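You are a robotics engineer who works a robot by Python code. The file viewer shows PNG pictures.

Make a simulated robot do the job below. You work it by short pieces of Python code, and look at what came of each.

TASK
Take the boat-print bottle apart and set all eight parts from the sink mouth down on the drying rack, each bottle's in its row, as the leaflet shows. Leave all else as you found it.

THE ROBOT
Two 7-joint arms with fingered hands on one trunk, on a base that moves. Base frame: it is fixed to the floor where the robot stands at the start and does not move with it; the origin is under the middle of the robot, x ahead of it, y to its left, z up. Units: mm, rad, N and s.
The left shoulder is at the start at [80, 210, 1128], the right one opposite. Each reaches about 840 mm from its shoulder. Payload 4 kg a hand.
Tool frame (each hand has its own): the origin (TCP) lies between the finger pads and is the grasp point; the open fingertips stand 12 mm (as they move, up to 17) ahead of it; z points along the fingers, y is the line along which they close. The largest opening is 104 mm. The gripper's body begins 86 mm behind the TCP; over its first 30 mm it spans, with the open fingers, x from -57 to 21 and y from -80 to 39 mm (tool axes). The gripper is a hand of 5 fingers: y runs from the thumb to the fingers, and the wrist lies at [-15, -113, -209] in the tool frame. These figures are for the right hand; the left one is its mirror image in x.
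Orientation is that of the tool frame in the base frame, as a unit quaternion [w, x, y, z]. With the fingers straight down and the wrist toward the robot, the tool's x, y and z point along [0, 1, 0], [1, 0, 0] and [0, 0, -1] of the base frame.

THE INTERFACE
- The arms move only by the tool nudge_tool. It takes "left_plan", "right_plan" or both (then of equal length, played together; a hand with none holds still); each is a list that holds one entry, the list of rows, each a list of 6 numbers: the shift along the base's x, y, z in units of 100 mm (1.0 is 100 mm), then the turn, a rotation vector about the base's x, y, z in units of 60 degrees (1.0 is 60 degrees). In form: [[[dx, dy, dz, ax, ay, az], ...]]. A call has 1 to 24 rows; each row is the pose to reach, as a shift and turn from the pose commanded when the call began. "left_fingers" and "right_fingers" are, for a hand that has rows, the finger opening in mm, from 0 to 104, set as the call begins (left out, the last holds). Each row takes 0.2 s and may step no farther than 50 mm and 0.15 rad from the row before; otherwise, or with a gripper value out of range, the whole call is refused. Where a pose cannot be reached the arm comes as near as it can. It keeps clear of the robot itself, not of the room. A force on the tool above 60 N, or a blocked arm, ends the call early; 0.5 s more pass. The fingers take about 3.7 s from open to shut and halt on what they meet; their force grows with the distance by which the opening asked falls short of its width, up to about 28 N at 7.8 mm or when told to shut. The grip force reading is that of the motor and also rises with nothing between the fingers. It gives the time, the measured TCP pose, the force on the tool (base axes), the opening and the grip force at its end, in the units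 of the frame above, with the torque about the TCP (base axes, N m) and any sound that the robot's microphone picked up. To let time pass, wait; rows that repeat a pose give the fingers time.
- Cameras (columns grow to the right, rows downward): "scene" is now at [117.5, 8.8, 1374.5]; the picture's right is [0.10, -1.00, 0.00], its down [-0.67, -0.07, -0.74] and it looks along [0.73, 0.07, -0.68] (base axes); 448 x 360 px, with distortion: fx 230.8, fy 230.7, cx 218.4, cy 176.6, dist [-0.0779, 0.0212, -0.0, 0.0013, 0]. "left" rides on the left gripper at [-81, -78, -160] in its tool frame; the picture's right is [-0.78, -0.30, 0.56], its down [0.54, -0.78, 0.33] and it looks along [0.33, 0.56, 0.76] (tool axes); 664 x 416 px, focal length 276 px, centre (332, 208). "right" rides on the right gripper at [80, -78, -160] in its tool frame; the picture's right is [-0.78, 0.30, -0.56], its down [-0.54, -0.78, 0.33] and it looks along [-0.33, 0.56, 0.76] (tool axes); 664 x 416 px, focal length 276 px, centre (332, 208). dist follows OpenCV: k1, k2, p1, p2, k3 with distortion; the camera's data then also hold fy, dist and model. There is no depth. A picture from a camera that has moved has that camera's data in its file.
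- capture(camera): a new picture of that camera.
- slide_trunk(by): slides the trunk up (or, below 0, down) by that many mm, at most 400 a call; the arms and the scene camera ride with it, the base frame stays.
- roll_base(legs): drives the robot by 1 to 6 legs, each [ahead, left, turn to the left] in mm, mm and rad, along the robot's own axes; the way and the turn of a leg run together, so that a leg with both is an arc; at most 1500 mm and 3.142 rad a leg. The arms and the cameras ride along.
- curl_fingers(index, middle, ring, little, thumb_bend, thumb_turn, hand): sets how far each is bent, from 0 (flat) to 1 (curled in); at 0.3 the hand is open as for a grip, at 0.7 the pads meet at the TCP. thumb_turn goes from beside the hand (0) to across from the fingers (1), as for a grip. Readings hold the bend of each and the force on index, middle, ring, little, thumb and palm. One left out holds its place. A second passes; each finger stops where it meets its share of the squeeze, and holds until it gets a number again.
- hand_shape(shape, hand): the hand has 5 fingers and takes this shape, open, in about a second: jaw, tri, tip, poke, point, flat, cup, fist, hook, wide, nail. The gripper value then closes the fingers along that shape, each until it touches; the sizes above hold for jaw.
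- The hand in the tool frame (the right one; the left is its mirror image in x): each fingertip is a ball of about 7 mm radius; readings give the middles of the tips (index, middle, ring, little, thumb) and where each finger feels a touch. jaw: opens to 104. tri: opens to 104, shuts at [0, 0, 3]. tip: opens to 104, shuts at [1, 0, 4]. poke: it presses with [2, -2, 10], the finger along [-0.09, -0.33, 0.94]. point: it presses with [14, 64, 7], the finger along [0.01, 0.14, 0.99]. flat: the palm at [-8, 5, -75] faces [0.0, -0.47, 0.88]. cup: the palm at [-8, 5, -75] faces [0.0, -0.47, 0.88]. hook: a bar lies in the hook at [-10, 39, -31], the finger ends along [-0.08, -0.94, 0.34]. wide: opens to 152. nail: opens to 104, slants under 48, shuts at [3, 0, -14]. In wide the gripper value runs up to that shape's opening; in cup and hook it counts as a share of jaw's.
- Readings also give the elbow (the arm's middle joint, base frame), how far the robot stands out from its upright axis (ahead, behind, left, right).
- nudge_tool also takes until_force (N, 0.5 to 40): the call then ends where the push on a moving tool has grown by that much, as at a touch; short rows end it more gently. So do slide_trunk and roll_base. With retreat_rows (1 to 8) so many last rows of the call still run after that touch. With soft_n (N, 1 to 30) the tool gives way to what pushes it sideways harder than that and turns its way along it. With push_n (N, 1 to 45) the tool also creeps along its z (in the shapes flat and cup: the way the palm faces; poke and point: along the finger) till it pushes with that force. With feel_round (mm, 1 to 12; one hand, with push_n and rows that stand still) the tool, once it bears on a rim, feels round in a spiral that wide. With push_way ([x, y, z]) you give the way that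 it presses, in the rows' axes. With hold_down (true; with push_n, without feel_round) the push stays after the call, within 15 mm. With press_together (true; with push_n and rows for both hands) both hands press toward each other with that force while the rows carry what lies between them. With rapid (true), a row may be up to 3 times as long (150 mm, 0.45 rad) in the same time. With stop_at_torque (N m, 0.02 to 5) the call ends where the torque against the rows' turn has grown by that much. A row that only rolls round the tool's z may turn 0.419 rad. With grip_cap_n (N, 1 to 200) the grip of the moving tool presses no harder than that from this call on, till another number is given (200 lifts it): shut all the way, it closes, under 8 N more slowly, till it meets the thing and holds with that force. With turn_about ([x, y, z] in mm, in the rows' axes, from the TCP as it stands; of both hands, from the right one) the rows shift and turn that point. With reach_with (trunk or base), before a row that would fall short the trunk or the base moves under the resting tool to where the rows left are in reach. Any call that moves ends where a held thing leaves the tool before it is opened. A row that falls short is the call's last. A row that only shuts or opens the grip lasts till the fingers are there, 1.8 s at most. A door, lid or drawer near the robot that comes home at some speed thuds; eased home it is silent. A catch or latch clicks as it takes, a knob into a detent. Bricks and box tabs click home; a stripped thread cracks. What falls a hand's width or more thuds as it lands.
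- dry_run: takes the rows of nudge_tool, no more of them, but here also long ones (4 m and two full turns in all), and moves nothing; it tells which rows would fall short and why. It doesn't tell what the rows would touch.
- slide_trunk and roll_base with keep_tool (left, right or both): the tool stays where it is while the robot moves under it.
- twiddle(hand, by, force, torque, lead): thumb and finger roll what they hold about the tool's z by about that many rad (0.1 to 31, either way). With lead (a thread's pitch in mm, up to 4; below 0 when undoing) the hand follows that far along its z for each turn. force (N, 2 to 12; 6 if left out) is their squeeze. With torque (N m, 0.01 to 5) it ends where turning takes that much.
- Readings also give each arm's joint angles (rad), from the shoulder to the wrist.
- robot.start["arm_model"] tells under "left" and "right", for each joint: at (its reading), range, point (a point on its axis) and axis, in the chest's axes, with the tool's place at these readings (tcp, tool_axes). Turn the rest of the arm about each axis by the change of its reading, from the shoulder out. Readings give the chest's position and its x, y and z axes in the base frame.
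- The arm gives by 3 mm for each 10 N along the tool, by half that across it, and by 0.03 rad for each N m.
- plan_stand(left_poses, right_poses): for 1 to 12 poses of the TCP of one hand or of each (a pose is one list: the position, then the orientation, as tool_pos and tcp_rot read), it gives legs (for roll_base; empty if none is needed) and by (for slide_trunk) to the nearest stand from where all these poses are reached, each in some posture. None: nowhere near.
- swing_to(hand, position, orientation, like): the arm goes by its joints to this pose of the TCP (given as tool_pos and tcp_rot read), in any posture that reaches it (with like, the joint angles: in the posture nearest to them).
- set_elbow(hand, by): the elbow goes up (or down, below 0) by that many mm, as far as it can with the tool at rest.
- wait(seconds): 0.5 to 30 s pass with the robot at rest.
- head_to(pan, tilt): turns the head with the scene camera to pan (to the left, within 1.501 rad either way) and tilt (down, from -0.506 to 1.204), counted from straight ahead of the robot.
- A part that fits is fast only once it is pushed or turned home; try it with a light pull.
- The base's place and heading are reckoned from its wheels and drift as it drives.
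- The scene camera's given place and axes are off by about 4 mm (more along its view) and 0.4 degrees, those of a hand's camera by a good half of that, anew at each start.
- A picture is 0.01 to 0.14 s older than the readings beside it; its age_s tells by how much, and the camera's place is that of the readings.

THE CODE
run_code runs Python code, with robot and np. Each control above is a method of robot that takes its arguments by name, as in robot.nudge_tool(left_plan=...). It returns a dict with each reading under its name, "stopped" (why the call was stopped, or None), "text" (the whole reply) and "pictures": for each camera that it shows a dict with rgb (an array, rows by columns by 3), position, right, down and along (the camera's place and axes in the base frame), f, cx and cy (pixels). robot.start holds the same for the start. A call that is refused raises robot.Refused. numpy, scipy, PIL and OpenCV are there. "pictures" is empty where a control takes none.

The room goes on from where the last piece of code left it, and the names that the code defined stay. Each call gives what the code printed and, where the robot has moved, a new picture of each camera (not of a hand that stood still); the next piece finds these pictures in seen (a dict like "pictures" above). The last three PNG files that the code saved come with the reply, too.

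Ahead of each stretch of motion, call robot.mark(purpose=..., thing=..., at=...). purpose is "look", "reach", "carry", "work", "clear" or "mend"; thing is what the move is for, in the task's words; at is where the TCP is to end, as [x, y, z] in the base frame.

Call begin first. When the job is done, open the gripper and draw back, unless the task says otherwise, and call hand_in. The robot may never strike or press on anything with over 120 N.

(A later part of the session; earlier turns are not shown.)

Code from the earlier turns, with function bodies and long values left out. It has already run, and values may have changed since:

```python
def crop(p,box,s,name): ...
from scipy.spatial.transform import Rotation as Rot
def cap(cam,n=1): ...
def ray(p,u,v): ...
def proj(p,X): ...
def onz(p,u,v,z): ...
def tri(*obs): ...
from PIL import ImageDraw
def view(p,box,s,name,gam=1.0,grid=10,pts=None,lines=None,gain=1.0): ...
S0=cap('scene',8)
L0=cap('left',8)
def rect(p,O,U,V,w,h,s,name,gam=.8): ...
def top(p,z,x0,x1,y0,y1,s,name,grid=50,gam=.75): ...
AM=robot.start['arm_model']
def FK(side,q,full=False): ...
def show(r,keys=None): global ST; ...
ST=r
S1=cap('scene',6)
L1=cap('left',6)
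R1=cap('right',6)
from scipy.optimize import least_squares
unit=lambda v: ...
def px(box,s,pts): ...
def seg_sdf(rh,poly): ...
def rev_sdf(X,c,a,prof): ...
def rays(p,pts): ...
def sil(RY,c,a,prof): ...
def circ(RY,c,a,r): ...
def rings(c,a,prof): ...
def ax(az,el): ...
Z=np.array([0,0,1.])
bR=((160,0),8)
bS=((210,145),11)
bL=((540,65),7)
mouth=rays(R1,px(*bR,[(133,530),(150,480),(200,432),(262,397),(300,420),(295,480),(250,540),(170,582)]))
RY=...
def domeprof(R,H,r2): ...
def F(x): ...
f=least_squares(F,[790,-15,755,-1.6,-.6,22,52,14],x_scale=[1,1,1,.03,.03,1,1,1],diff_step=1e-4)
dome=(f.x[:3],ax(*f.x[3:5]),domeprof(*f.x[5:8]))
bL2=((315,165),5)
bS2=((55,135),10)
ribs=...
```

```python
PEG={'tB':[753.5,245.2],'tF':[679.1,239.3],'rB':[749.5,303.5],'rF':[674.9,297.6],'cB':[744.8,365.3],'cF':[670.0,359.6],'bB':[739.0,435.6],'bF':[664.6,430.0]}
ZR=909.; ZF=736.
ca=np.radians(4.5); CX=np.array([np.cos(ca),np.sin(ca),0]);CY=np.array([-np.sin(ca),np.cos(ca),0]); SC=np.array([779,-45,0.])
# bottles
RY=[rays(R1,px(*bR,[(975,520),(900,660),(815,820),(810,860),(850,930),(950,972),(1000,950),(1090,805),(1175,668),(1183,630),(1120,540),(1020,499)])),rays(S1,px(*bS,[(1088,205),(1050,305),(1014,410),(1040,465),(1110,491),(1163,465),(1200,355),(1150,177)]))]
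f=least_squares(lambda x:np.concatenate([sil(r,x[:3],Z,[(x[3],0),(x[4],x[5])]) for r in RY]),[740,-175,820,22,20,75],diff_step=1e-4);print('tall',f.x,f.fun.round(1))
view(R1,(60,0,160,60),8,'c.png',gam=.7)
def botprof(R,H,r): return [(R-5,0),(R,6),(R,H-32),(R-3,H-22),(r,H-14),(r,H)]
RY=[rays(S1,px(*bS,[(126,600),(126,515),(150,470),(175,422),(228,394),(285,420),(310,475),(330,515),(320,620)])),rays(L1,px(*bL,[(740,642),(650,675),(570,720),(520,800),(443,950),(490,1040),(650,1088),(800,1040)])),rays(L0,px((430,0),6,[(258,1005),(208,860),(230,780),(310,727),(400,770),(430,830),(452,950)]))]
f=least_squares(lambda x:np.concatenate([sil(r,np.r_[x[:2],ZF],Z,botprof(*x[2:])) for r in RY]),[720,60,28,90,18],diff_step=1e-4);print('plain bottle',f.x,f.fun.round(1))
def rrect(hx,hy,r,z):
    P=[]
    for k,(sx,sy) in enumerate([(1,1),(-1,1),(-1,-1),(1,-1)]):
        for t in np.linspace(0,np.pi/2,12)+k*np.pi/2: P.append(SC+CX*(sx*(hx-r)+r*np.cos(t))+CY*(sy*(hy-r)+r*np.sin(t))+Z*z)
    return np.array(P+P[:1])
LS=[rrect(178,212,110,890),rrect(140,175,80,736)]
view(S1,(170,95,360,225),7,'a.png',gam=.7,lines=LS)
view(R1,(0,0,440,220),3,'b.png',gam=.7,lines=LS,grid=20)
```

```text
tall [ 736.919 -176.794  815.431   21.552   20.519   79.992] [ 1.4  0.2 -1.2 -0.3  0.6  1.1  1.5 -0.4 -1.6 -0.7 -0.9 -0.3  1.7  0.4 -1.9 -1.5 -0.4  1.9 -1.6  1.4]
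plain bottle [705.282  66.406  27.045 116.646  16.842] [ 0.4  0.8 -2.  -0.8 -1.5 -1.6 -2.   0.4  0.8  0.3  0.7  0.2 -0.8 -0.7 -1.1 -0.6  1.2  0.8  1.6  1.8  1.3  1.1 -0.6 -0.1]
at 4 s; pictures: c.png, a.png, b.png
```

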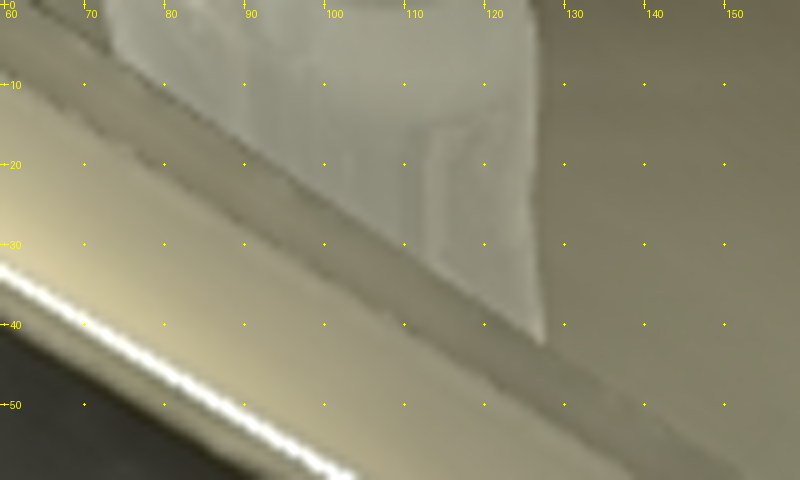

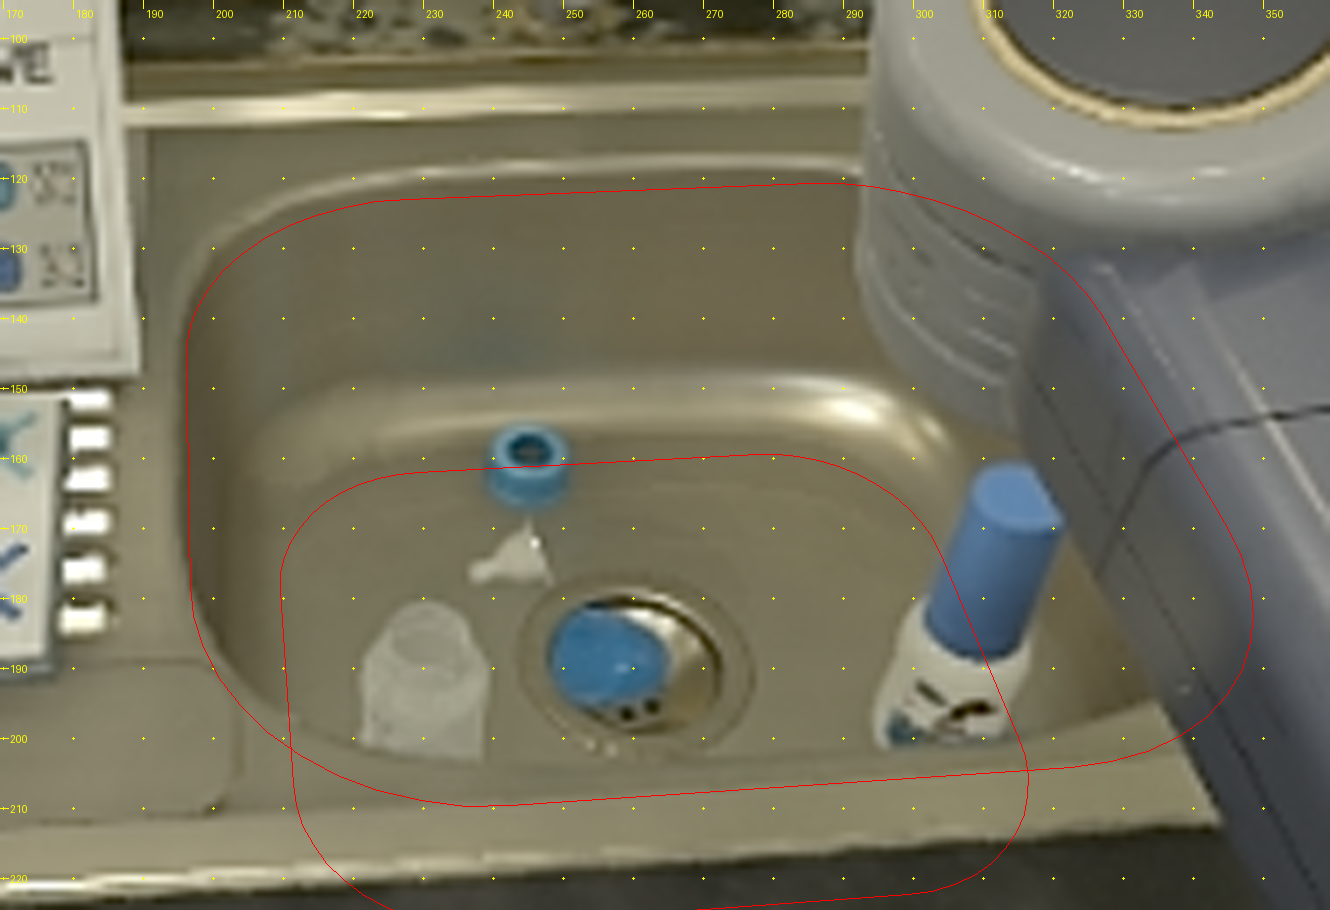

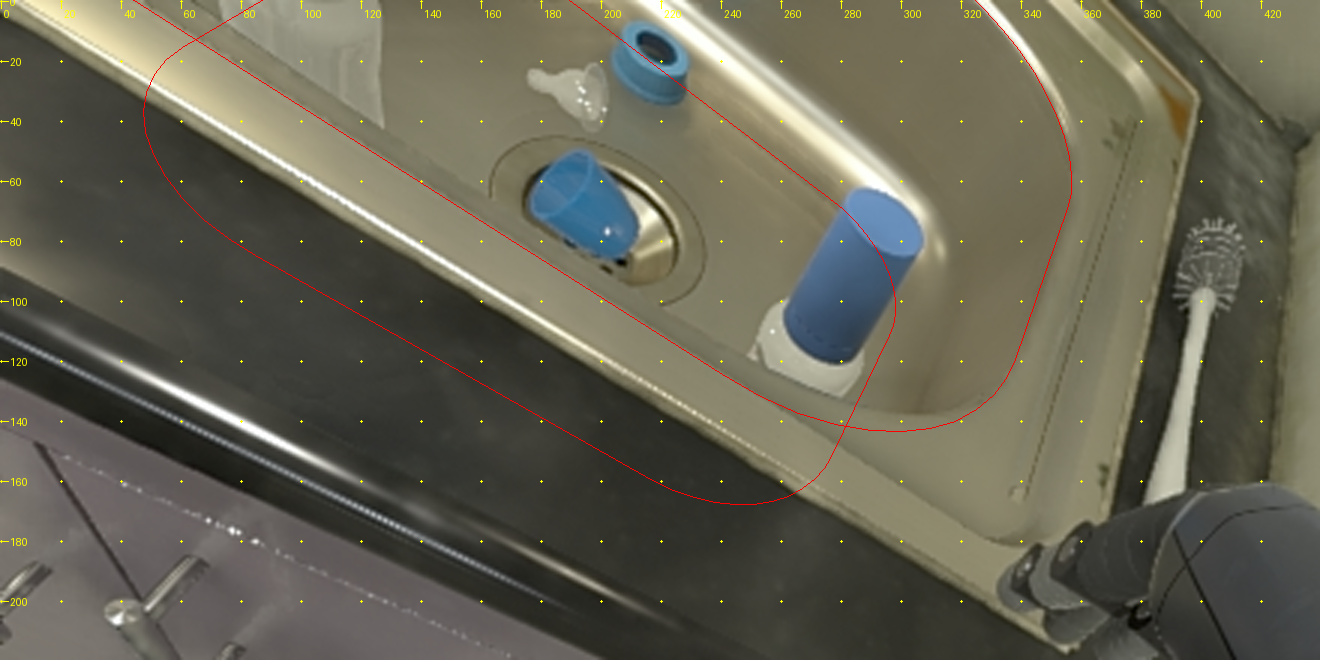

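```python
def Q2R(q): return Rot.from_quat([q[1],q[2],q[3],q[0]]).as_matrix()
def R2Q(R):
    q=Rot.from_matrix(R).as_quat(); return [float(q[3]),float(q[0]),float(q[1]),float(q[2])]
def pose(s,r=None):
    r=r or ST; return np.array(r[s+'_tool_pos'],float),Q2R(r[s+'_tcp_rot'])
def rv(a,deg): return Rot.from_rotvec(unit(a)*np.radians(deg)).as_matrix()
def Rzy(z,y):
    z=unit(z); y=np.array(y,float); y=unit(y-z*(y@z)); return np.stack([np.cross(y,z),y,z],1)
def Rd(yaw,ty=0,tx=0):
    # z down, tool y at azimuth yaw; then turn about own y by ty, own x by tx
    return Rzy([0,0,-1],ax(np.radians(yaw),0))@rv([0,1,0],ty)@rv([1,0,0],tx)
def chest(dz=0): return np.array(ST['chest position'])+[0,0,dz],np.array(ST['chest axes']).T
RNG=np.array(AM['left']['range'])
WT={};FT={};E0={}
for s in ('left','right'):
    P_,R_,pts,axs=FK(s,np.zeros(7),True); WT[s]=R_.T@(pts[5]-P_); E0[s]=R_
def _Rz(t): c,s=np.cos(t),np.sin(t); return np.array([[c,-s,0],[s,c,0],[0,0,1]])
def _Ry(t): c,s=np.cos(t),np.sin(t); return np.array([[c,0,s],[0,1,0],[-s,0,c]])
def _zyz(M):
    out=[]
    for sg in (1,-1):
        b=sg*np.arccos(np.clip(M[2,2],-1,1)); out.append((np.arctan2(sg*M[1,2],sg*M[0,2]),-b,np.arctan2(sg*M[2,1],-sg*M[2,0])))
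    return out
_q4=np.linspace(0.14,2.7,600); _W=np.array([np.array([-19.5,0,-300])+_Ry(-t)@np.array([20.5,0,-300]) for t in _q4]); _D=np.linalg.norm(_W,axis=1)
def IKs(s,P,R,ch=None,sw=np.arange(-170,180,10)):
    # swivel 0: elbow down, +90: outward
    cp,cR=ch or chest(); m=1 if s=='left' else -1
    Rc=cR.T@R; W=cR.T@(P+R@WT[s]-cp)-np.array([77,210*m,0]); d=np.linalg.norm(W)
    if d>_D[0] or d<_D[-1]: return []
    q4=np.interp(d,_D[::-1],_q4[::-1]); e=np.array([-19.5,0,-300]); w=e+_Ry(-q4)@np.array([20.5,0,-300])
    a=unit(w);b=unit(e-a*(e@a));A=np.stack([a,b,np.cross(a,b)],1)
    n=W/d; dn=unit(-Z+n*n[2]); ou=np.cross(n,dn)*m; out=[]
    for t in sw:
        b2=dn*np.cos(np.radians(t))+ou*np.sin(np.radians(t)); M=np.stack([n,b2,np.cross(n,b2)],1)@A.T
        N=(M@_Ry(-q4)).T@Rc@E0[s].T
        for q1,q2,q3 in _zyz(M):
            for q5,q6,q7 in _zyz(N):
                q=np.array([m*q1,q2,m*q3,q4,m*q5,q6,m*q7]); mg=min((q-RNG[:,0]).min(),(RNG[:,1]-q).min())
                if mg>0: out.append(dict(sw=t,q=q,mg=mg,S=cp+cR@np.array([77,210*m,0]),E=cp+cR@(np.array([77,210*m,0])+M@e),W=P+R@WT[s],d=d))
    return out
def cyl(X,c,r,z0,z1):
    a=np.hypot(X[:,0]-c[0],X[:,1]-c[1])-r; b=np.maximum(z0-X[:,2],X[:,2]-z1)
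    return np.hypot(np.maximum(a,0),np.maximum(b,0))+np.minimum(np.maximum(a,b),0)
def caps(X,A,B,r):
    A=np.array(A,float);E=np.array(B)-A; t=np.clip((X-A)@E/(E@E),0,1); return np.linalg.norm(X-A-t[:,None]*E,axis=1)-r
def boxd(X,c,Rm,h):
    q=np.abs((X-c)@Rm)-h; return np.linalg.norm(np.maximum(q,0),axis=1)+np.minimum(q.max(1),0)
OBJ={'pbottle':([705,66],28,736,853),'bbottle':([737,-177],28,736,815),'tall':([737,-177],22,815,896),'pring':([906,0],22,736,758),'pteat':([840,12],20,736,768),
 'pbB':(PEG['bB'],6,909,980),'pbF':(PEG['bF'],6,909,980),'pbB2':(PEG['bB'],15,909,930),'pbF2':(PEG['bF'],15,909,930),'pcB':(PEG['cB'],6,909,948),'pcF':(PEG['cF'],6,909,948),'prB':(PEG['rB'],11,909,940),'prF':(PEG['rF'],11,909,940)}
LV=unit(np.array([955.7,198.7,1160.9])-[812,190,898]); LV=unit(LV-CY*(LV@CY)); LN=np.cross(CY,LV)
def env(X,skip=()):
    u=(X-SC)@CX; v=(X-SC)@CY; z=X[:,2]
    qx=np.abs(u)-(175-110);qy=np.abs(v)-(210-110)
    din=-(np.hypot(np.maximum(qx,0),np.maximum(qy,0))+np.minimum(np.maximum(qx,qy),0)-110)-np.clip((897-z)/160,0,1)*6
    fr=-305-u; dh=np.maximum(din,fr); up=z-901
    D={'counter':np.hypot(np.maximum(dh,0),np.maximum(up,0))+np.minimum(np.maximum(dh,up),0),'floor':np.where(fr<0,z-ZF,999),
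     'wall':X[:,1]+495-.08*X[:,0],'tap':caps(X,[1100,-15,1145],[917,-37,1145],20),
     'rack':boxd(X,np.array([707,354,900.]),np.stack([CX,CY,Z],1),np.array([73,150,9])),
     'leaflet':boxd(X,np.array([812,190,898.])+CY*210+LV*150,np.stack([CY,LV,LN],1),np.array([210,150,2]))}
    for k,o in OBJ.items(): D[k]=cyl(X,*o)
    return {k:d for k,d in D.items() if k not in skip}
def chain(pts,rs,step=10):
    o=[]
    for i in range(len(pts)-1):
        A=np.r_[pts[i],rs[i]];B=np.r_[pts[i+1],rs[i+1]]; n=max(2,int(np.linalg.norm((A-B)[:3])/step)+1)
        o+=[A+(B-A)*t for t in np.linspace(0,1,n)]
    return o
def finger(base,tip,L,sg,r0):
    base=np.array(base,float);tip=np.array(tip,float); d=np.linalg.norm(tip-base); e=(tip-base)/d; n=sg*unit([0,e[2],-e[1]])
    return chain([base,(base+tip)/2+n*np.sqrt(max(L*L-d*d,0))/2,tip],[r0,9.5,7.3],7)
def jawtips(g):
    y=g/2+7; return [[6,y,4],[-11,y,4],[-28,y+1,0],[-43,y,-15],[0,-y,3]]
def hand(s,tips):
    # tips in right-hand coordinates
    H={}
    for k,b,t,L in zip(['idx','mid','rng','lit'],[[12,22,-72],[-8,24,-70],[-28,22,-72],[-47,18,-76]],tips,[90,90,87,76]): H[k]=finger(b,t,L,1,11)
    H['thb']=finger([3,-35,-92],tips[4],103,-1,17)
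    H['palm']=sum([chain([[x,20,-84],[x*.6-6,-50,-128]],[16,24]) for x in (7,-17,-42)],[])
    H['flange']=chain([[-15,-58,-136],[-15,-90,-178]],[36,42])
    H['cam']=chain([[10,-80,-165],[60,-82,-166]],[12,12])+[np.array([84,-85,-170,27.])]
    m=np.array([1 if s=='right' else -1,1,1,1])
    return {k:np.array(v)*m for k,v in H.items()}
def body(s,P,R,tips,sol=None):
    B={k:np.c_[P+v[:,:3]@R.T,v[:,3]] for k,v in hand(s,tips).items()}
    B['wrist']=np.array([np.r_[P+R@WT[s],58]])
    if sol: B['fore']=np.array(chain([sol['E'],sol['W']],[62,50],25)); B['upper']=np.array(chain([sol['S'],sol['E']],[55,62],25))
    return B
def clear(B,skip=(),n=3):
    K=[k for k,v in B.items() for _ in v]; A=np.concatenate(list(B.values())); o=[]
    for k,d in env(A[:,:3],skip).items():
        d=d-A[:,3]; i=d.argmin(); o.append((round(float(d[i]),1),K[i],k))
    return sorted(o)[:n]
def between(B1,B2,n=3):
    o=[]
    for k,a in B1.items():
        for l,b in B2.items():
            o.append((round(float((np.linalg.norm(a[:,None,:3]-b[None,:,:3],axis=2)-a[:,None,3]-b[None,:,3]).min()),1),k,l))
    return sorted(o)[:n]
def tipsnow(s): return np.array(ST[s+'_fingertips'])*[1 if s=='right' else -1,1,1]
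def solnow(s):
    P,R=pose(s); cp,cR=chest(); return dict(S=cp+cR@np.array([77,210 if s=='left' else -210,0]),E=np.array(ST[s+'_elbow']),W=P+R@WT[s],q=np.array(ST[s+'_joint angles']))
def bodynow(s): return body(s,*pose(s),tipsnow(s),solnow(s))
def drawB(p,Bs,name,s=2,box=None):
    h,w=np.asarray(p['rgb']).shape[:2]; box=box or (0,0,w,h)
    im=view(p,box,s,name,gam=.7,grid=0); d=ImageDraw.Draw(im)
    for B in Bs:
        for k,v in B.items():
            for c in v:
                zz=(c[:3]-p['position'])@p['along']
                if zz<60: continue
                u,vv=proj(p,c[:3])[0]; r=c[3]*p['f']/zz*s; X,Y=(u-box[0]+.5)*s,(vv-box[1]+.5)*s
                d.ellipse([X-r,Y-r,X+r,Y+r],outline=(255,60,60))
    im.save(name)
def rep(s,P,R,tips,dz=0,skip=(),sw=np.arange(0,140,20),ch=None):
    P=np.array(P,float); print(' hand',clear(body(s,P,R,tips),skip))
    for so in IKs(s,P,R,ch or chest(dz),sw):
        B=body(s,P,R,tips,so); print('  sw',so['sw'],so['q'].round(2),'mg %.2f d %.0f'%(so['mg'],so['d']),so['E'].round(),clear({k:B[k] for k in ('fore','upper')},skip,1))
drawB(S1,[bodynow('left'),bodynow('right')],'a.png',3)
drawB(R1,[{k:v for k,v in bodynow('right').items() if k in('idx','thb','mid','lit','rng')}],'b.png',2)
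print([ (o['sw'],o['q'].round(2),o['E'].round()) for o in IKs('left',*pose('left'),sw=np.arange(30,70,10))])
for dz in (0,100):
  for z in (900,747):
    print(dz,z); rep('right',[777,-23,z],Rd(27),jawtips(60),dz)
```

```text
[(np.int64(50), array([ 0.76,  1.54, -0.71,  1.63,  1.08, -1.93,  0.55]), array([ 458.,  525., 1101.])), (np.int64(50), array([ 0.76,  1.54, -0.71,  1.63, -2.07,  1.93, -2.59]), array([ 458.,  525., 1101.])), (np.int64(60), array([ 0.85,  1.62, -0.83,  1.63,  1.21, -1.81,  0.61]), array([ 437.,  545., 1129.])), (np.int64(60), array([ 0.85,  1.62, -0.83,  1.63, -1.93,  1.81, -2.53]), array([ 437.,  545., 1129.]))]
0 900
 hand [(88.2, 'thb', 'pbottle'), (105.9, 'thb', 'tall'), (113.2, 'rng', 'counter')]
  sw 0 [-0.05  0.83  0.    1.4   0.25 -1.62 -0.33] mg 0.38 d 434 [457. -99. 910.] [(-40.1, 'fore', 'counter')]
  sw 20 [ 0.24  0.88 -0.46  1.4   0.52 -1.54 -0.12] mg 0.47 d 434 [ 462. -171.  923.] [(-31.5, 'fore', 'counter')]
  sw 40 [ 0.46  1.02 -0.85  1.4   0.77 -1.41  0.06] mg 0.60 d 434 [ 466. -233.  959.] [(-0.1, 'fore', 'counter')]
  sw 60 [ 0.59  1.21 -1.18  1.4   1.   -1.23  0.2 ] mg 0.78 d 434 [ 471. -279. 1014.] [(53.2, 'fore', 'counter')]
  sw 60 [ 0.59  1.21 -1.18  1.4  -2.14  1.23 -2.94] mg 0.06 d 434 [ 471. -279. 1014.] [(53.2, 'fore', 'counter')]
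  sw 80 [ 0.65  1.43 -1.46  1.4   1.22 -1.03  0.31] mg 0.74 d 434 [ 475. -304. 1082.] [(91.1, 'fore', 'wall')]
  sw 80 [ 0.65  1.43 -1.46  1.4  -1.92  1.03 -2.83] mg 0.17 d 434 [ 475. -304. 1082.] [(91.1, 'fore', 'wall')]
  sw 100 [ 0.64  1.65 -1.73  1.4   1.45 -0.81  0.37] mg 0.51 d 434 [ 478. -304. 1155.] [(91.1, 'fore', 'wall')]
  sw 100 [ 0.64  1.65 -1.73  1.4  -1.69  0.81 -2.77] mg 0.24 d 434 [ 478. -304. 1155.] [(91.1, 'fore', 'wall')]
  sw 120 [ 0.57  1.87 -2.01  1.4   1.73 -0.59  0.37] mg 0.30 d 434 [ 480. -279. 1222.] [(115.8, 'fore', 'wall')]
  sw 120 [ 0.57  1.87 -2.01  1.4  -1.41  0.59 -2.77] mg 0.23 d 434 [ 480. -279. 1222.] [(115.8, 'fore', 'wall')]
0 747
 hand [(-2.2, 'idx', 'pteat'), (-0.3, 'idx', 'floor'), (35.6, 'wrist', 'counter')]
  sw 0 [-0.05  0.58  0.    1.24  0.26 -1.22 -0.44] mg 0.79 d 466 [ 396. -103.  865.] [(-63.5, 'fore', 'counter')]
  sw 20 [ 0.29  0.64 -0.57  1.24  0.47 -1.15 -0.23] mg 0.86 d 466 [ 404. -167.  876.] [(-56.4, 'fore', 'counter')]
  sw 20 [ 0.29  0.64 -0.57  1.24 -2.67  1.15  2.91] mg 0.09 d 466 [ 404. -167.  876.] [(-56.4, 'fore', 'counter')]
  sw 40 [ 0.51  0.78 -1.02  1.24  0.67 -1.04 -0.04] mg 0.97 d 466 [ 419. -224.  907.] [(-41.1, 'fore', 'counter')]
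  sw 60 [ 0.61  0.97 -1.37  1.24  0.86 -0.9   0.13] mg 1.11 d 466 [ 440. -265.  954.] [(-6.4, 'fore', 'counter')]
  sw 80 [ 0.62  1.17 -1.66  1.24  1.03 -0.74  0.29] mg 0.91 d 466 [ 464. -287. 1011.] [(18.1, 'fore', 'counter')]
  sw 80 [ 0.62  1.17 -1.66  1.24 -2.11  0.74 -2.85] mg 0.15 d 466 [ 464. -287. 1011.] [(18.1, 'fore', 'counter')]
  sw 100 [ 0.57  1.37 -1.93  1.24  1.2  -0.56  0.44] mg 0.64 d 466 [ 488. -285. 1073.] [(33.0, 'fore', 'counter')]
  sw 100 [ 0.57  1.37 -1.93  1.24 -1.94  0.56 -2.7 ] mg 0.30 d 466 [ 488. -285. 1073.] [(33.0, 'fore', 'counter')]
  sw 120 [ 0.48  1.54 -2.2   1.24  1.37 -0.36  0.57] mg 0.36 d 466 [ 509. -262. 1130.] [(41.1, 'fore', 'counter')]
  sw 120 [ 0.48  1.54 -2.2   1.24 -1.77  0.36 -2.58] mg 0.36 d 466 [ 509. -262. 1130.] [(41.1, 'fore', 'counter')]
100 900
 hand [(88.2, 'thb', 'pbottle'), (105.9, 'thb', 'tall'), (113.2, 'rng', 'counter')]
  sw 0 [-0.05  0.64  0.    1.32  0.25 -1.37 -0.39] mg 0.64 d 449 [ 414. -102.  976.] [(34.1, 'fore', 'counter')]
  sw 20 [ 0.28  0.7  -0.54  1.32  0.48 -1.29 -0.19] mg 0.71 d 449 [ 420. -170.  987.] [(43.3, 'fore', 'counter')]
  sw 20 [ 0.28  0.7  -0.54  1.32 -2.66  1.29  2.95] mg 0.05 d 449 [ 420. -170.  987.] [(43.3, 'fore', 'counter')]
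  sw 40 [ 0.5   0.85 -0.97  1.32  0.7  -1.17 -0.  ] mg 0.83 d 449 [ 433. -229. 1021.] [(69.7, 'fore', 'counter')]
  sw 60 [ 0.61  1.04 -1.31  1.32  0.9  -1.02  0.16] mg 0.99 d 449 [ 449. -273. 1072.] [(114.1, 'fore', 'counter')]
  sw 60 [ 0.61  1.04 -1.31  1.32 -2.25  1.02 -2.98] mg 0.03 d 449 [ 449. -273. 1072.] [(114.1, 'fore', 'counter')]
  sw 80 [ 0.64  1.26 -1.6   1.32  1.09 -0.84  0.31] mg 0.91 d 449 [ 467. -296. 1135.] [(99.6, 'fore', 'wall')]
  sw 80 [ 0.64  1.26 -1.6   1.32 -2.06  0.84 -2.83] mg 0.17 d 449 [ 467. -296. 1135.] [(99.6, 'fore', 'wall')]
  sw 100 [ 0.6   1.47 -1.87  1.32  1.27 -0.65  0.43] mg 0.70 d 449 [ 485. -295. 1202.] [(99.1, 'fore', 'wall')]
  sw 100 [ 0.6   1.47 -1.87  1.32 -1.87  0.65 -2.71] mg 0.29 d 449 [ 485. -295. 1202.] [(99.1, 'fore', 'wall')]
  sw 120 [ 0.51  1.66 -2.15  1.32  1.48 -0.44  0.51] mg 0.42 d 449 [ 501. -270. 1265.] [(122.4, 'fore', 'wall')]
  sw 120 [ 0.51  1.66 -2.15  1.32 -1.66  0.44 -2.63] mg 0.37 d 449 [ 501. -270. 1265.] [(122.4, 'fore', 'wall')]
100 747
 hand [(-2.2, 'idx', 'pteat'), (-0.3, 'idx', 'floor'), (35.6, 'wrist', 'counter')]
  sw 0 [-0.05  0.52  0.    0.98  0.31 -0.92 -0.54] mg 0.94 d 511 [ 382. -103.  958.] [(-1.8, 'fore', 'counter')]
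  sw 0 [-0.05  0.52  0.    0.98 -2.83  0.92  2.61] mg 0.03 d 511 [ 382. -103.  958.] [(-1.8, 'fore', 'counter')]
  sw 20 [ 0.25  0.57 -0.57  0.98  0.5  -0.86 -0.34] mg 0.94 d 511 [ 390. -157.  966.] [(3.6, 'fore', 'counter')]
  sw 20 [ 0.25  0.57 -0.57  0.98 -2.64  0.86  2.8 ] mg 0.20 d 511 [ 390. -157.  966.] [(3.6, 'fore', 'counter')]
  sw 40 [ 0.45  0.69 -1.03  0.98  0.68 -0.77 -0.16] mg 0.94 d 511 [ 407. -204.  989.] [(10.6, 'fore', 'counter')]
  sw 40 [ 0.45  0.69 -1.03  0.98 -2.46  0.77  2.98] mg 0.02 d 511 [ 407. -204.  989.] [(10.6, 'fore', 'counter')]
  sw 60 [ 0.53  0.84 -1.4   0.98  0.85 -0.65  0.02] mg 0.94 d 511 [ 431. -238. 1025.] [(20.1, 'fore', 'counter')]
  sw 80 [ 0.53  1.01 -1.71  0.98  1.02 -0.52  0.2 ] mg 0.85 d 511 [ 460. -255. 1069.] [(30.4, 'fore', 'counter')]
  sw 80 [ 0.53  1.01 -1.71  0.98 -2.12  0.52 -2.95] mg 0.06 d 511 [ 460. -255. 1069.] [(30.4, 'fore', 'counter')]
  sw 100 [ 0.48  1.16 -2.    0.98  1.17 -0.38  0.37] mg 0.57 d 511 [ 489. -254. 1115.] [(39.0, 'fore', 'counter')]
  sw 100 [ 0.48  1.16 -2.    0.98 -1.97  0.38 -2.78] mg 0.23 d 511 [ 489. -254. 1115.] [(39.0, 'fore', 'counter')]
  sw 120 [ 0.39  1.3  -2.27  0.98  1.31 -0.22  0.54] mg 0.29 d 511 [ 515. -234. 1159.] [(43.3, 'fore', 'counter')]
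  sw 120 [ 0.39  1.3  -2.27  0.98 -1.83  0.22 -2.6 ] mg 0.29 d 511 [ 515. -234. 1159.] [(43.3, 'fore', 'counter')]
at 4 s; pictures: a.png, b.png
```

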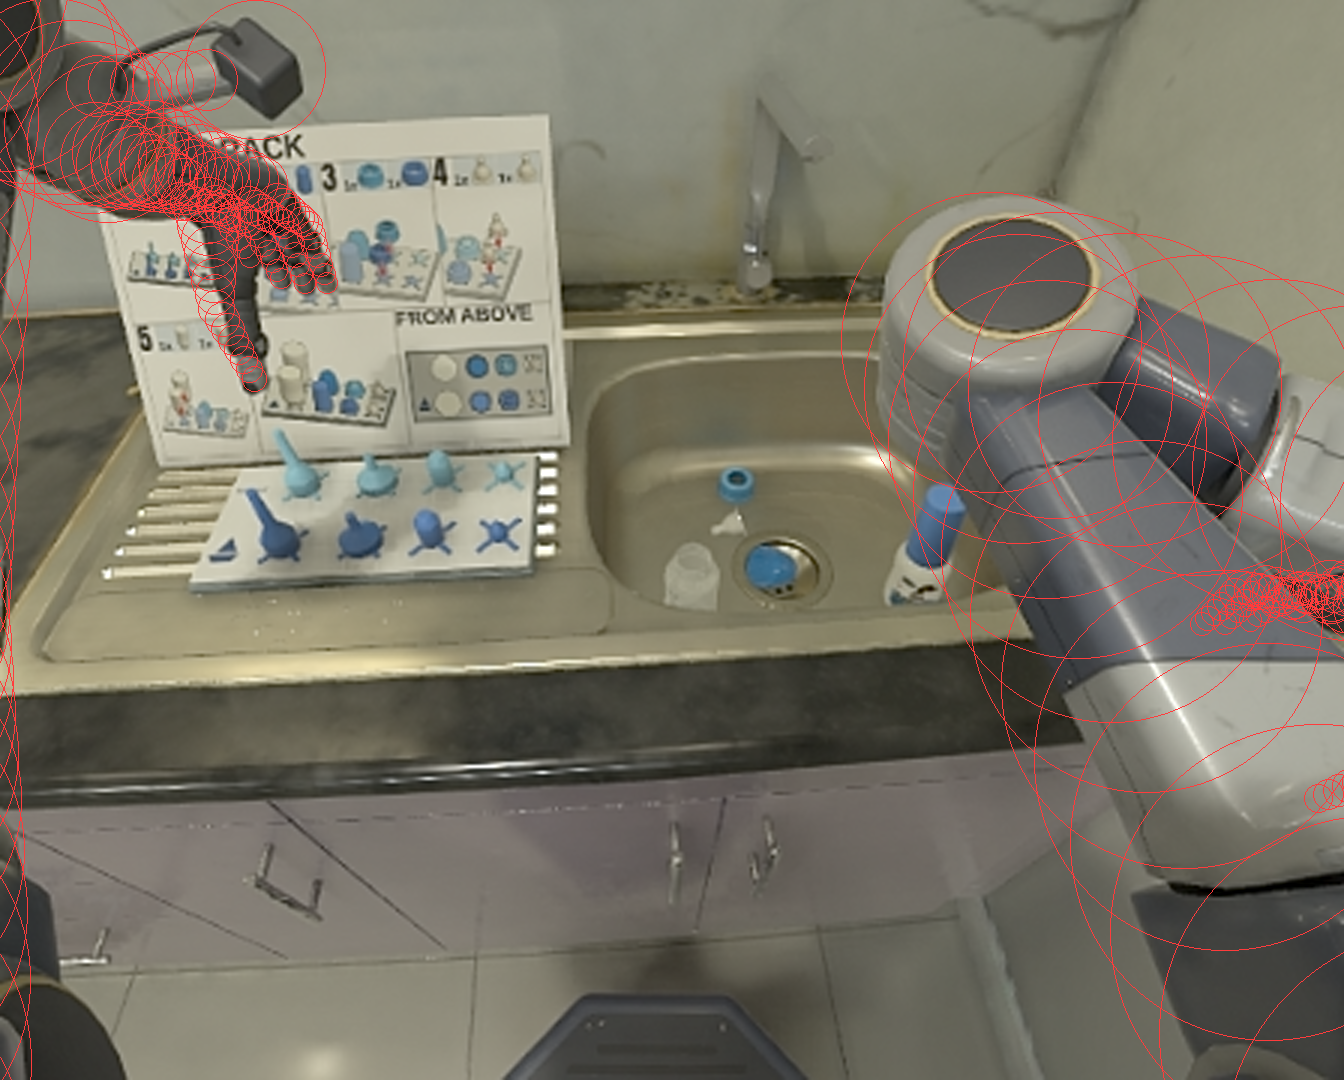

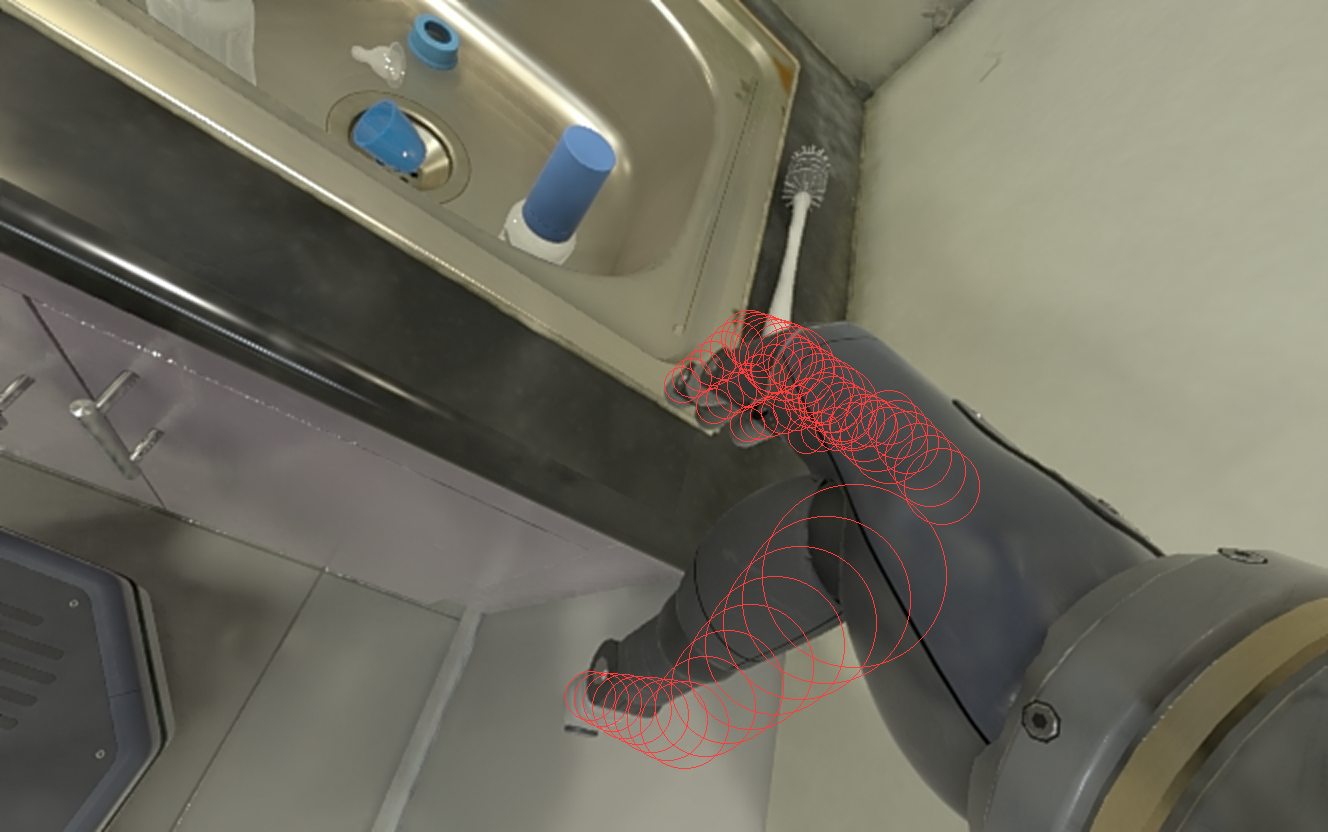

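```python
def hand(s,tips):
    H={}
    for k,b,t,L in zip(['idx','mid','rng','lit'],[[12,24,-72],[-8,26,-70],[-28,24,-72],[-47,20,-76]],tips,[90,90,87,76]): H[k]=finger(b,t,L,1,12)
    H['thb']=finger([4,-25,-86],tips[4],97,-1,18)
    H['palm']=sum([chain([[x,20,-84],[x*.6-6,-50,-128]],[16,24]) for x in (7,-17,-42)],[])
    H['flange']=chain([[-15,-58,-136],[-15,-90,-178]],[36,42])
    H['cam']=chain([[10,-80,-165],[60,-82,-166]],[12,12])+[np.array([84,-85,-170,24.])]
    m=np.array([1 if s=='right' else -1,1,1,1])
    return {k:np.array(v)*m for k,v in H.items()}
def bodyq(s,q,tips,ch=None):
    cp,cR=ch or chest(); P,R,pts,axs=FK(s,q,True); T=lambda x:cp+cR@x
    return T(P),cR@R,body(s,T(P),cR@R,tips,dict(S=T(pts[1]),E=T(pts[3]),W=T(pts[5])))
def simswing(s,q1,ch=None,q0=None,n=9):
    q0=np.array(ST[s+'_joint angles']) if q0 is None else q0
    for t in np.linspace(0,1,n):
        P,R,B=bodyq(s,q0+(q1-q0)*t,tipsnow(s),ch); print('%.2f'%t,P.round(),R[:,2].round(2),clear(B,n=2))
Ppre=np.array([765,-30,930.]);Rpre=Rd(22)
so=max(IKs('right',Ppre,Rpre,chest(130),[70]),key=lambda o:o['mg']); print(so)
simswing('right',so['q'],chest(130))
```

```text
{'sw': 70, 'q': array([ 0.678,  1.138, -1.487,  1.402,  0.896, -0.968,  0.395]), 'mg': np.float64(1.0261491792137776), 'S': array([ 249.852, -110.008, 1257.476]), 'E': array([ 449.2  , -295.261, 1129.718]), 'W': array([ 665.379,  -86.468, 1139.232]), 'd': np.float64(432.6666005402389)}
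0.00 [ 468. -268. 1127.] [-0. -0. -1.] [(125.6, 'wrist', 'wall'), (215.1, 'idx', 'counter')]
0.12 [ 487. -386. 1240.] [ 0.11 -0.43 -0.9 ] [(15.3, 'lit', 'wall'), (322.2, 'fore', 'tap')]
0.25 [ 512. -421. 1390.] [ 0.21 -0.75 -0.62] [(-8.0, 'rng', 'wall'), (304.8, 'upper', 'counter')]
0.38 [ 575. -367. 1511.] [ 0.36 -0.88 -0.3 ] [(61.9, 'rng', 'wall'), (276.7, 'fore', 'counter')]
0.50 [ 674. -260. 1544.] [ 0.58 -0.81 -0.12] [(153.1, 'thb', 'wall'), (250.1, 'fore', 'counter')]
0.62 [ 778. -150. 1469.] [ 0.76 -0.61 -0.2 ] [(170.6, 'fore', 'wall'), (226.2, 'fore', 'counter')]
0.75 [ 840.  -73. 1307.] [ 0.75 -0.41 -0.52] [(141.8, 'fore', 'wall'), (157.2, 'idx', 'tap')]
0.88 [ 835.  -37. 1111.] [ 0.46 -0.22 -0.86] [(-0.1, 'rng', 'tap'), (118.5, 'fore', 'wall')]
1.00 [766. -31. 931.] [ 0. -0. -1.] [(101.1, 'fore', 'wall'), (101.2, 'thb', 'tall')]
at 4 s; pictures: none, as the robot has not moved
```

```python
q0=np.array(ST['right_joint angles']); ch=chest(130)
def near(sols,q): return min(sols,key=lambda o:np.abs(o['q']-q).sum())
def dev(s,qa,qb,ch):
    Ps=[bodyq(s,qa+(qb-qa)*t,tipsnow(s),ch) for t in np.linspace(0,1,7)]
    X=np.array([p[0] for p in Ps]); return round(caps(X,X[0],X[-1],0).max()),min(clear(p[2],n=1)[0] for p in Ps)
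for Pm in ([600,-170,1060],[640,-140,1030]):
  for sw in (-50,-35,-20,0):
    sl=IKs('right',np.array(Pm,float),Rd(10),ch,[sw])
    if not sl: continue
    m=near(sl,(q0+so['q'])/2); print(Pm,sw,m['q'].round(2),m['E'].round(),dev('right',q0,m['q'],ch),dev('right',m['q'],so['q'],ch))
```

```text
[640, -140, 1030] -50 [-0.68  0.96  1.21  2.01 -0.46 -1.81 -1.  ] [ 425.   57. 1079.] (44, (120.2, 'thb', 'counter')) (325, (59.0, 'lit', 'tap'))
[640, -140, 1030] -35 [-0.55  0.76  0.98  2.01 -0.26 -1.89 -0.79] [ 411.    8. 1033.] (66, (82.1, 'fore', 'counter')) (263, (67.2, 'lit', 'tap'))
[640, -140, 1030] -20 [-0.31  0.6   0.65  2.01 -0.04 -1.93 -0.55] [ 395.  -51. 1001.] (102, (65.0, 'fore', 'counter')) (200, (62.6, 'fore', 'counter'))
[640, -140, 1030] 0 [ 0.23  0.51  0.    2.01  0.25 -1.89 -0.25] [ 374. -139.  985.] (169, (28.1, 'lit', 'wall')) (111, (68.6, 'fore', 'counter'))
at 4 s; pictures: none, as the robot has not moved
```

```python
from scipy.spatial.transform import Slerp
def ang(R): return np.linalg.norm(Rot.from_matrix(R).as_rotvec())
def mkrows(W,step=35,astep=.12,hold=0,base=None):
    # W: {side:[(P,R),...]} equal number of way points
    rows={s:[] for s in W}; st={s:(base or {}).get(s) or pose(s) for s in W}; prev=dict(st)
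    for i in range(len(next(iter(W.values())))):
        tg={s:(np.array(W[s][i][0],float),prev[s][1] if W[s][i][1] is None else W[s][i][1]) for s in W}
        sp=step[i] if isinstance(step,(list,tuple)) else step
        n=max(1,int(np.ceil(max(max(np.linalg.norm(tg[s][0]-prev[s][0])/sp,ang(tg[s][1]@prev[s][1].T)/astep) for s in W))))
        for s in W:
            w=Rot.from_matrix(tg[s][1]@prev[s][1].T).as_rotvec()
            for t in np.arange(1,n+1)/n:
                rows[s].append((prev[s][0]+t*(tg[s][0]-prev[s][0]),Rot.from_rotvec(w*t).as_matrix()@prev[s][1]))
        prev=tg
    for s in W: rows[s]+=[rows[s][-1]]*hold
    plan={s+'_plan':[[[float(x) for x in np.r_[(P-st[s][0])/100,Rot.from_matrix(R@st[s][1].T).as_rotvec()/(np.pi/3)]] for P,R in rows[s]]] for s in W}
    return rows,plan
def go(left=None,right=None,step=35,astep=.12,hold=0,quiet=False,**kw):
    global ST
    W={s:w for s,w in (('left',left),('right',right)) if w}
    rows,plan=mkrows(W,step,astep,hold); r=robot.nudge_tool(**plan,**kw); ST=r
    if not quiet or r['stopped']: show(r,list(W))
    return r
def dry(left=None,right=None,step=35,astep=.12):
    W={s:w for s,w in (('left',left),('right',right)) if w}
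    rows,plan=mkrows(W,step,astep); r=robot.dry_run(**plan); print(len(next(iter(rows.values()))),'rows:',r['text'][:900]); return rows
def mark(p,t,at): robot.mark(purpose=p,thing=t,at=[float(x) for x in at])
mark('reach','dome cap of the plain bottle',[777,-23,746])
r=robot.slide_trunk(by=130,keep_tool='both'); show(r); print(r['chest position'])
dry(right=[([690,-100,990],Rd(14))])
```

```text
stopped: None t 6.2
left pos [684.6, 348.7, 1119.0] rot [0.0, 0.708, 0.706, -0.001] F [0.0, 0.6, -0.6] T [0.0, -0.02, -0.01] gap 103.7 grip 0.0 ff [0.1, 0.1, 0.1, 0.0, 0.0, 0.1] q [0.801, 1.11, -0.812, 1.84, 0.78, -1.815, 0.478] elb [421.1, 507.4, 1109.9]
right pos [473.1, -268.8, 994.2] rot [-0.002, 0.707, 0.707, -0.001] F [-0.8, -0.2, -0.6] T [0.01, -0.02, 0.01] gap 103.6 grip 0.0 ff [0.1, 0.0, 0.1, 0.1, 0.0, 0.0] q [-0.106, 1.595, 1.85, 2.299, -0.888, -1.742, -2.222] elb [547.2, -57.7, 1268.8]
[173.6, 99.7, 1254.2]
8 rows: every row is in reach
right fingertips at the last pose, as now bent (base frame): [[743.0, -79.0, 989.0], [748.0, -95.0, 988.0], [752.0, -112.0, 993.0], [754.0, -127.0, 1012.0], [631.0, -113.0, 990.0]]
at 6 s; pictures: scene
```

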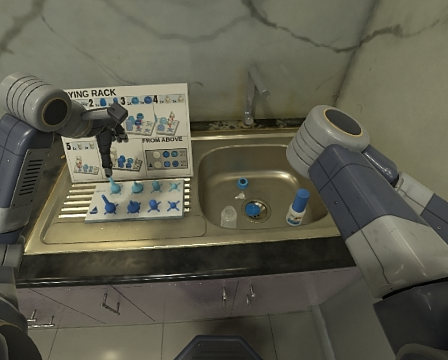

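```python
S2=cap('scene',6)
r=go(right=[([735,-60,980],Rd(18))],right_fingers=70)
```

```text
stopped: None t 9.4
right pos [732.6, -58.8, 981.9] rot [0.001, 0.587, 0.809, 0.001] F [0.6, 0.1, 0.9] T [0.02, -0.01, 0.01] gap 73.0 grip 0.0 ff [0.1, 0.0, 0.0, 0.0, 0.0, 0.0] q [-0.77, 1.696, 1.936, 1.639, -0.979, -1.019, -1.464] elb [449.4, 109.1, 1303.0]
{"right joints allow a turn about the tool's z of": [0.524, -2.269]}
at 9 s; pictures: scene, right
```

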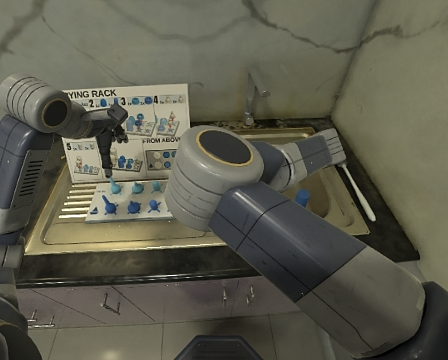

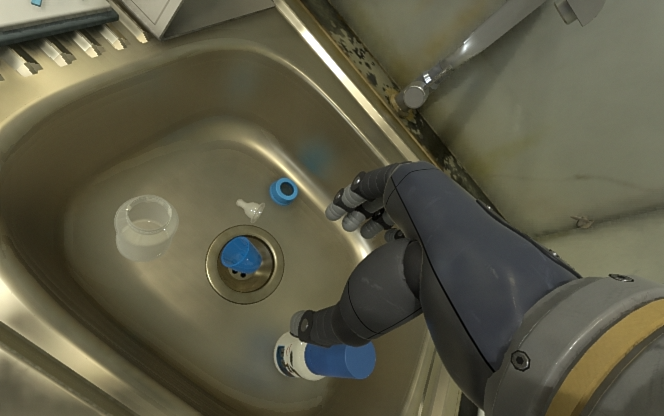

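```python
R2=cap('right',6)
rep('right',*pose('right'),tipsnow('right'),sw=[-100,-60,-30,-15,0,30,70])
r=robot.set_elbow(hand='right',by=-300); show(r,['right'])
```

```text
hand [(108.9, 'thb', 'counter'), (117.0, 'thb', 'tall'), (144.6, 'palm', 'tap')]
  sw -100 [-0.8   1.58  1.82  1.63 -0.91 -1.12 -1.38] mg 0.59 d 383 [ 447.  120. 1264.] [(230.5, 'fore', 'tap')]
  sw -100 [-0.8   1.58  1.82  1.63  2.24  1.12  1.77] mg 0.59 d 383 [ 447.  120. 1264.] [(230.5, 'fore', 'tap')]
  sw -60 [-0.8   1.07  1.33  1.63 -0.53 -1.45 -0.98] mg 0.56 d 383 [ 419.   92. 1110.] [(151.6, 'fore', 'counter')]
  sw -60 [-0.8   1.07  1.33  1.63  2.61  1.45  2.16] mg 0.25 d 383 [ 419.   92. 1110.] [(151.6, 'fore', 'counter')]
  sw -30 [-0.57  0.74  0.82  1.63 -0.18 -1.58 -0.63] mg 0.42 d 383 [ 405.    7. 1027.] [(79.3, 'fore', 'counter')]
  sw -15 [-0.33  0.63  0.45  1.63  0.   -1.6  -0.44] mg 0.41 d 383 [ 401.  -49. 1004.] [(64.1, 'fore', 'counter')]
  sw 0 [-0.    0.58  0.    1.63  0.19 -1.58 -0.25] mg 0.42 d 383 [ 399. -109.  996.] [(61.6, 'fore', 'counter')]
  sw 30 [ 0.57  0.74 -0.82  1.63  0.53 -1.45  0.1 ] mg 0.56 d 383 [ 405. -225. 1027.] [(88.5, 'fore', 'counter')]
  sw 70 [ 0.82  1.2  -1.46  1.63  0.91 -1.11  0.49] mg 0.89 d 383 [ 426. -326. 1147.] [(72.5, 'fore', 'wall')]
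  sw 70 [ 0.82  1.2  -1.46  1.63 -2.23  1.11 -2.65] mg 0.35 d 383 [ 426. -326. 1147.] [(72.5, 'fore', 'wall')]
stopped: None t 12.1
right pos [732.4, -59.4, 980.7] rot [0.001, 0.587, 0.809, 0.0] F [0.5, 0.4, 0.6] T [0.0, 0.0, -0.02] gap 73.0 grip 0.0 ff [0.0, 0.0, 0.0, 0.1, 0.1, 0.0] q [-0.346, 0.623, 0.471, 1.637, -0.007, -1.604, -0.449] elb [398.2, -46.0, 1002.1]
at 12 s; pictures: scene
```

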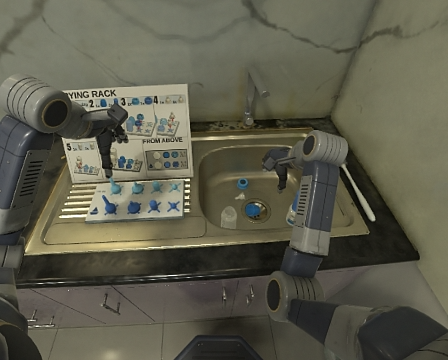

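```python
view(R2,(195,170,315,310),8,'a.png',gam=.7)
view(R2,(100,180,200,275),9,'b.png',gam=.7)
view(R2,(260,315,390,395),8,'c.png',gam=.7)
Ppre=np.array([772,-28,880.]);Rpre=Rd(22)
so=max(IKs('right',Ppre,Rpre,None,[65]),key=lambda o:o['mg']); print(so)
simswing('right',so['q'])
```

```text
{'sw': 65, 'q': array([ 0.643,  1.01 , -1.464,  1.29 ,  0.809, -0.889,  0.326]), 'mg': np.float64(1.1012820842393227), 'S': array([ 250.652, -109.508, 1259.039]), 'E': array([ 441.169, -276.551, 1097.236]), 'W': array([ 672.379,  -84.468, 1089.232]), 'd': np.float64(455.3206218349396)}
0.00 [730. -59. 984.] [ 0. -0. -1.] [(66.0, 'fore', 'counter'), (118.5, 'thb', 'tall')]
0.12 [ 765.  -29. 1021.] [ 0.13  0.02 -0.99] [(63.4, 'fore', 'counter'), (91.5, 'lit', 'tap')]
0.25 [ 789.   -0. 1048.] [ 0.22  0.04 -0.98] [(58.7, 'lit', 'tap'), (65.3, 'fore', 'counter')]
0.38 [ 802.   25. 1060.] [ 0.26  0.05 -0.96] [(52.2, 'lit', 'tap'), (71.4, 'fore', 'counter')]
0.50 [ 809.   43. 1054.] [ 0.28  0.06 -0.96] [(60.3, 'lit', 'tap'), (80.7, 'fore', 'counter')]
0.62 [ 809.   49. 1030.] [ 0.25  0.06 -0.97] [(72.4, 'lit', 'tap'), (92.5, 'fore', 'counter')]
0.75 [804.  41. 991.] [ 0.19  0.04 -0.98] [(86.2, 'palm', 'tap'), (106.6, 'fore', 'counter')]
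0.88 [793.  15. 939.] [ 0.11  0.02 -0.99] [(91.3, 'thb', 'pbottle'), (107.8, 'rng', 'counter')]
1.00 [773. -29. 881.] [ 0. -0. -1.] [(83.6, 'thb', 'pbottle'), (100.8, 'thb', 'tall')]
at 12 s; pictures: a.png, b.png, c.png
```

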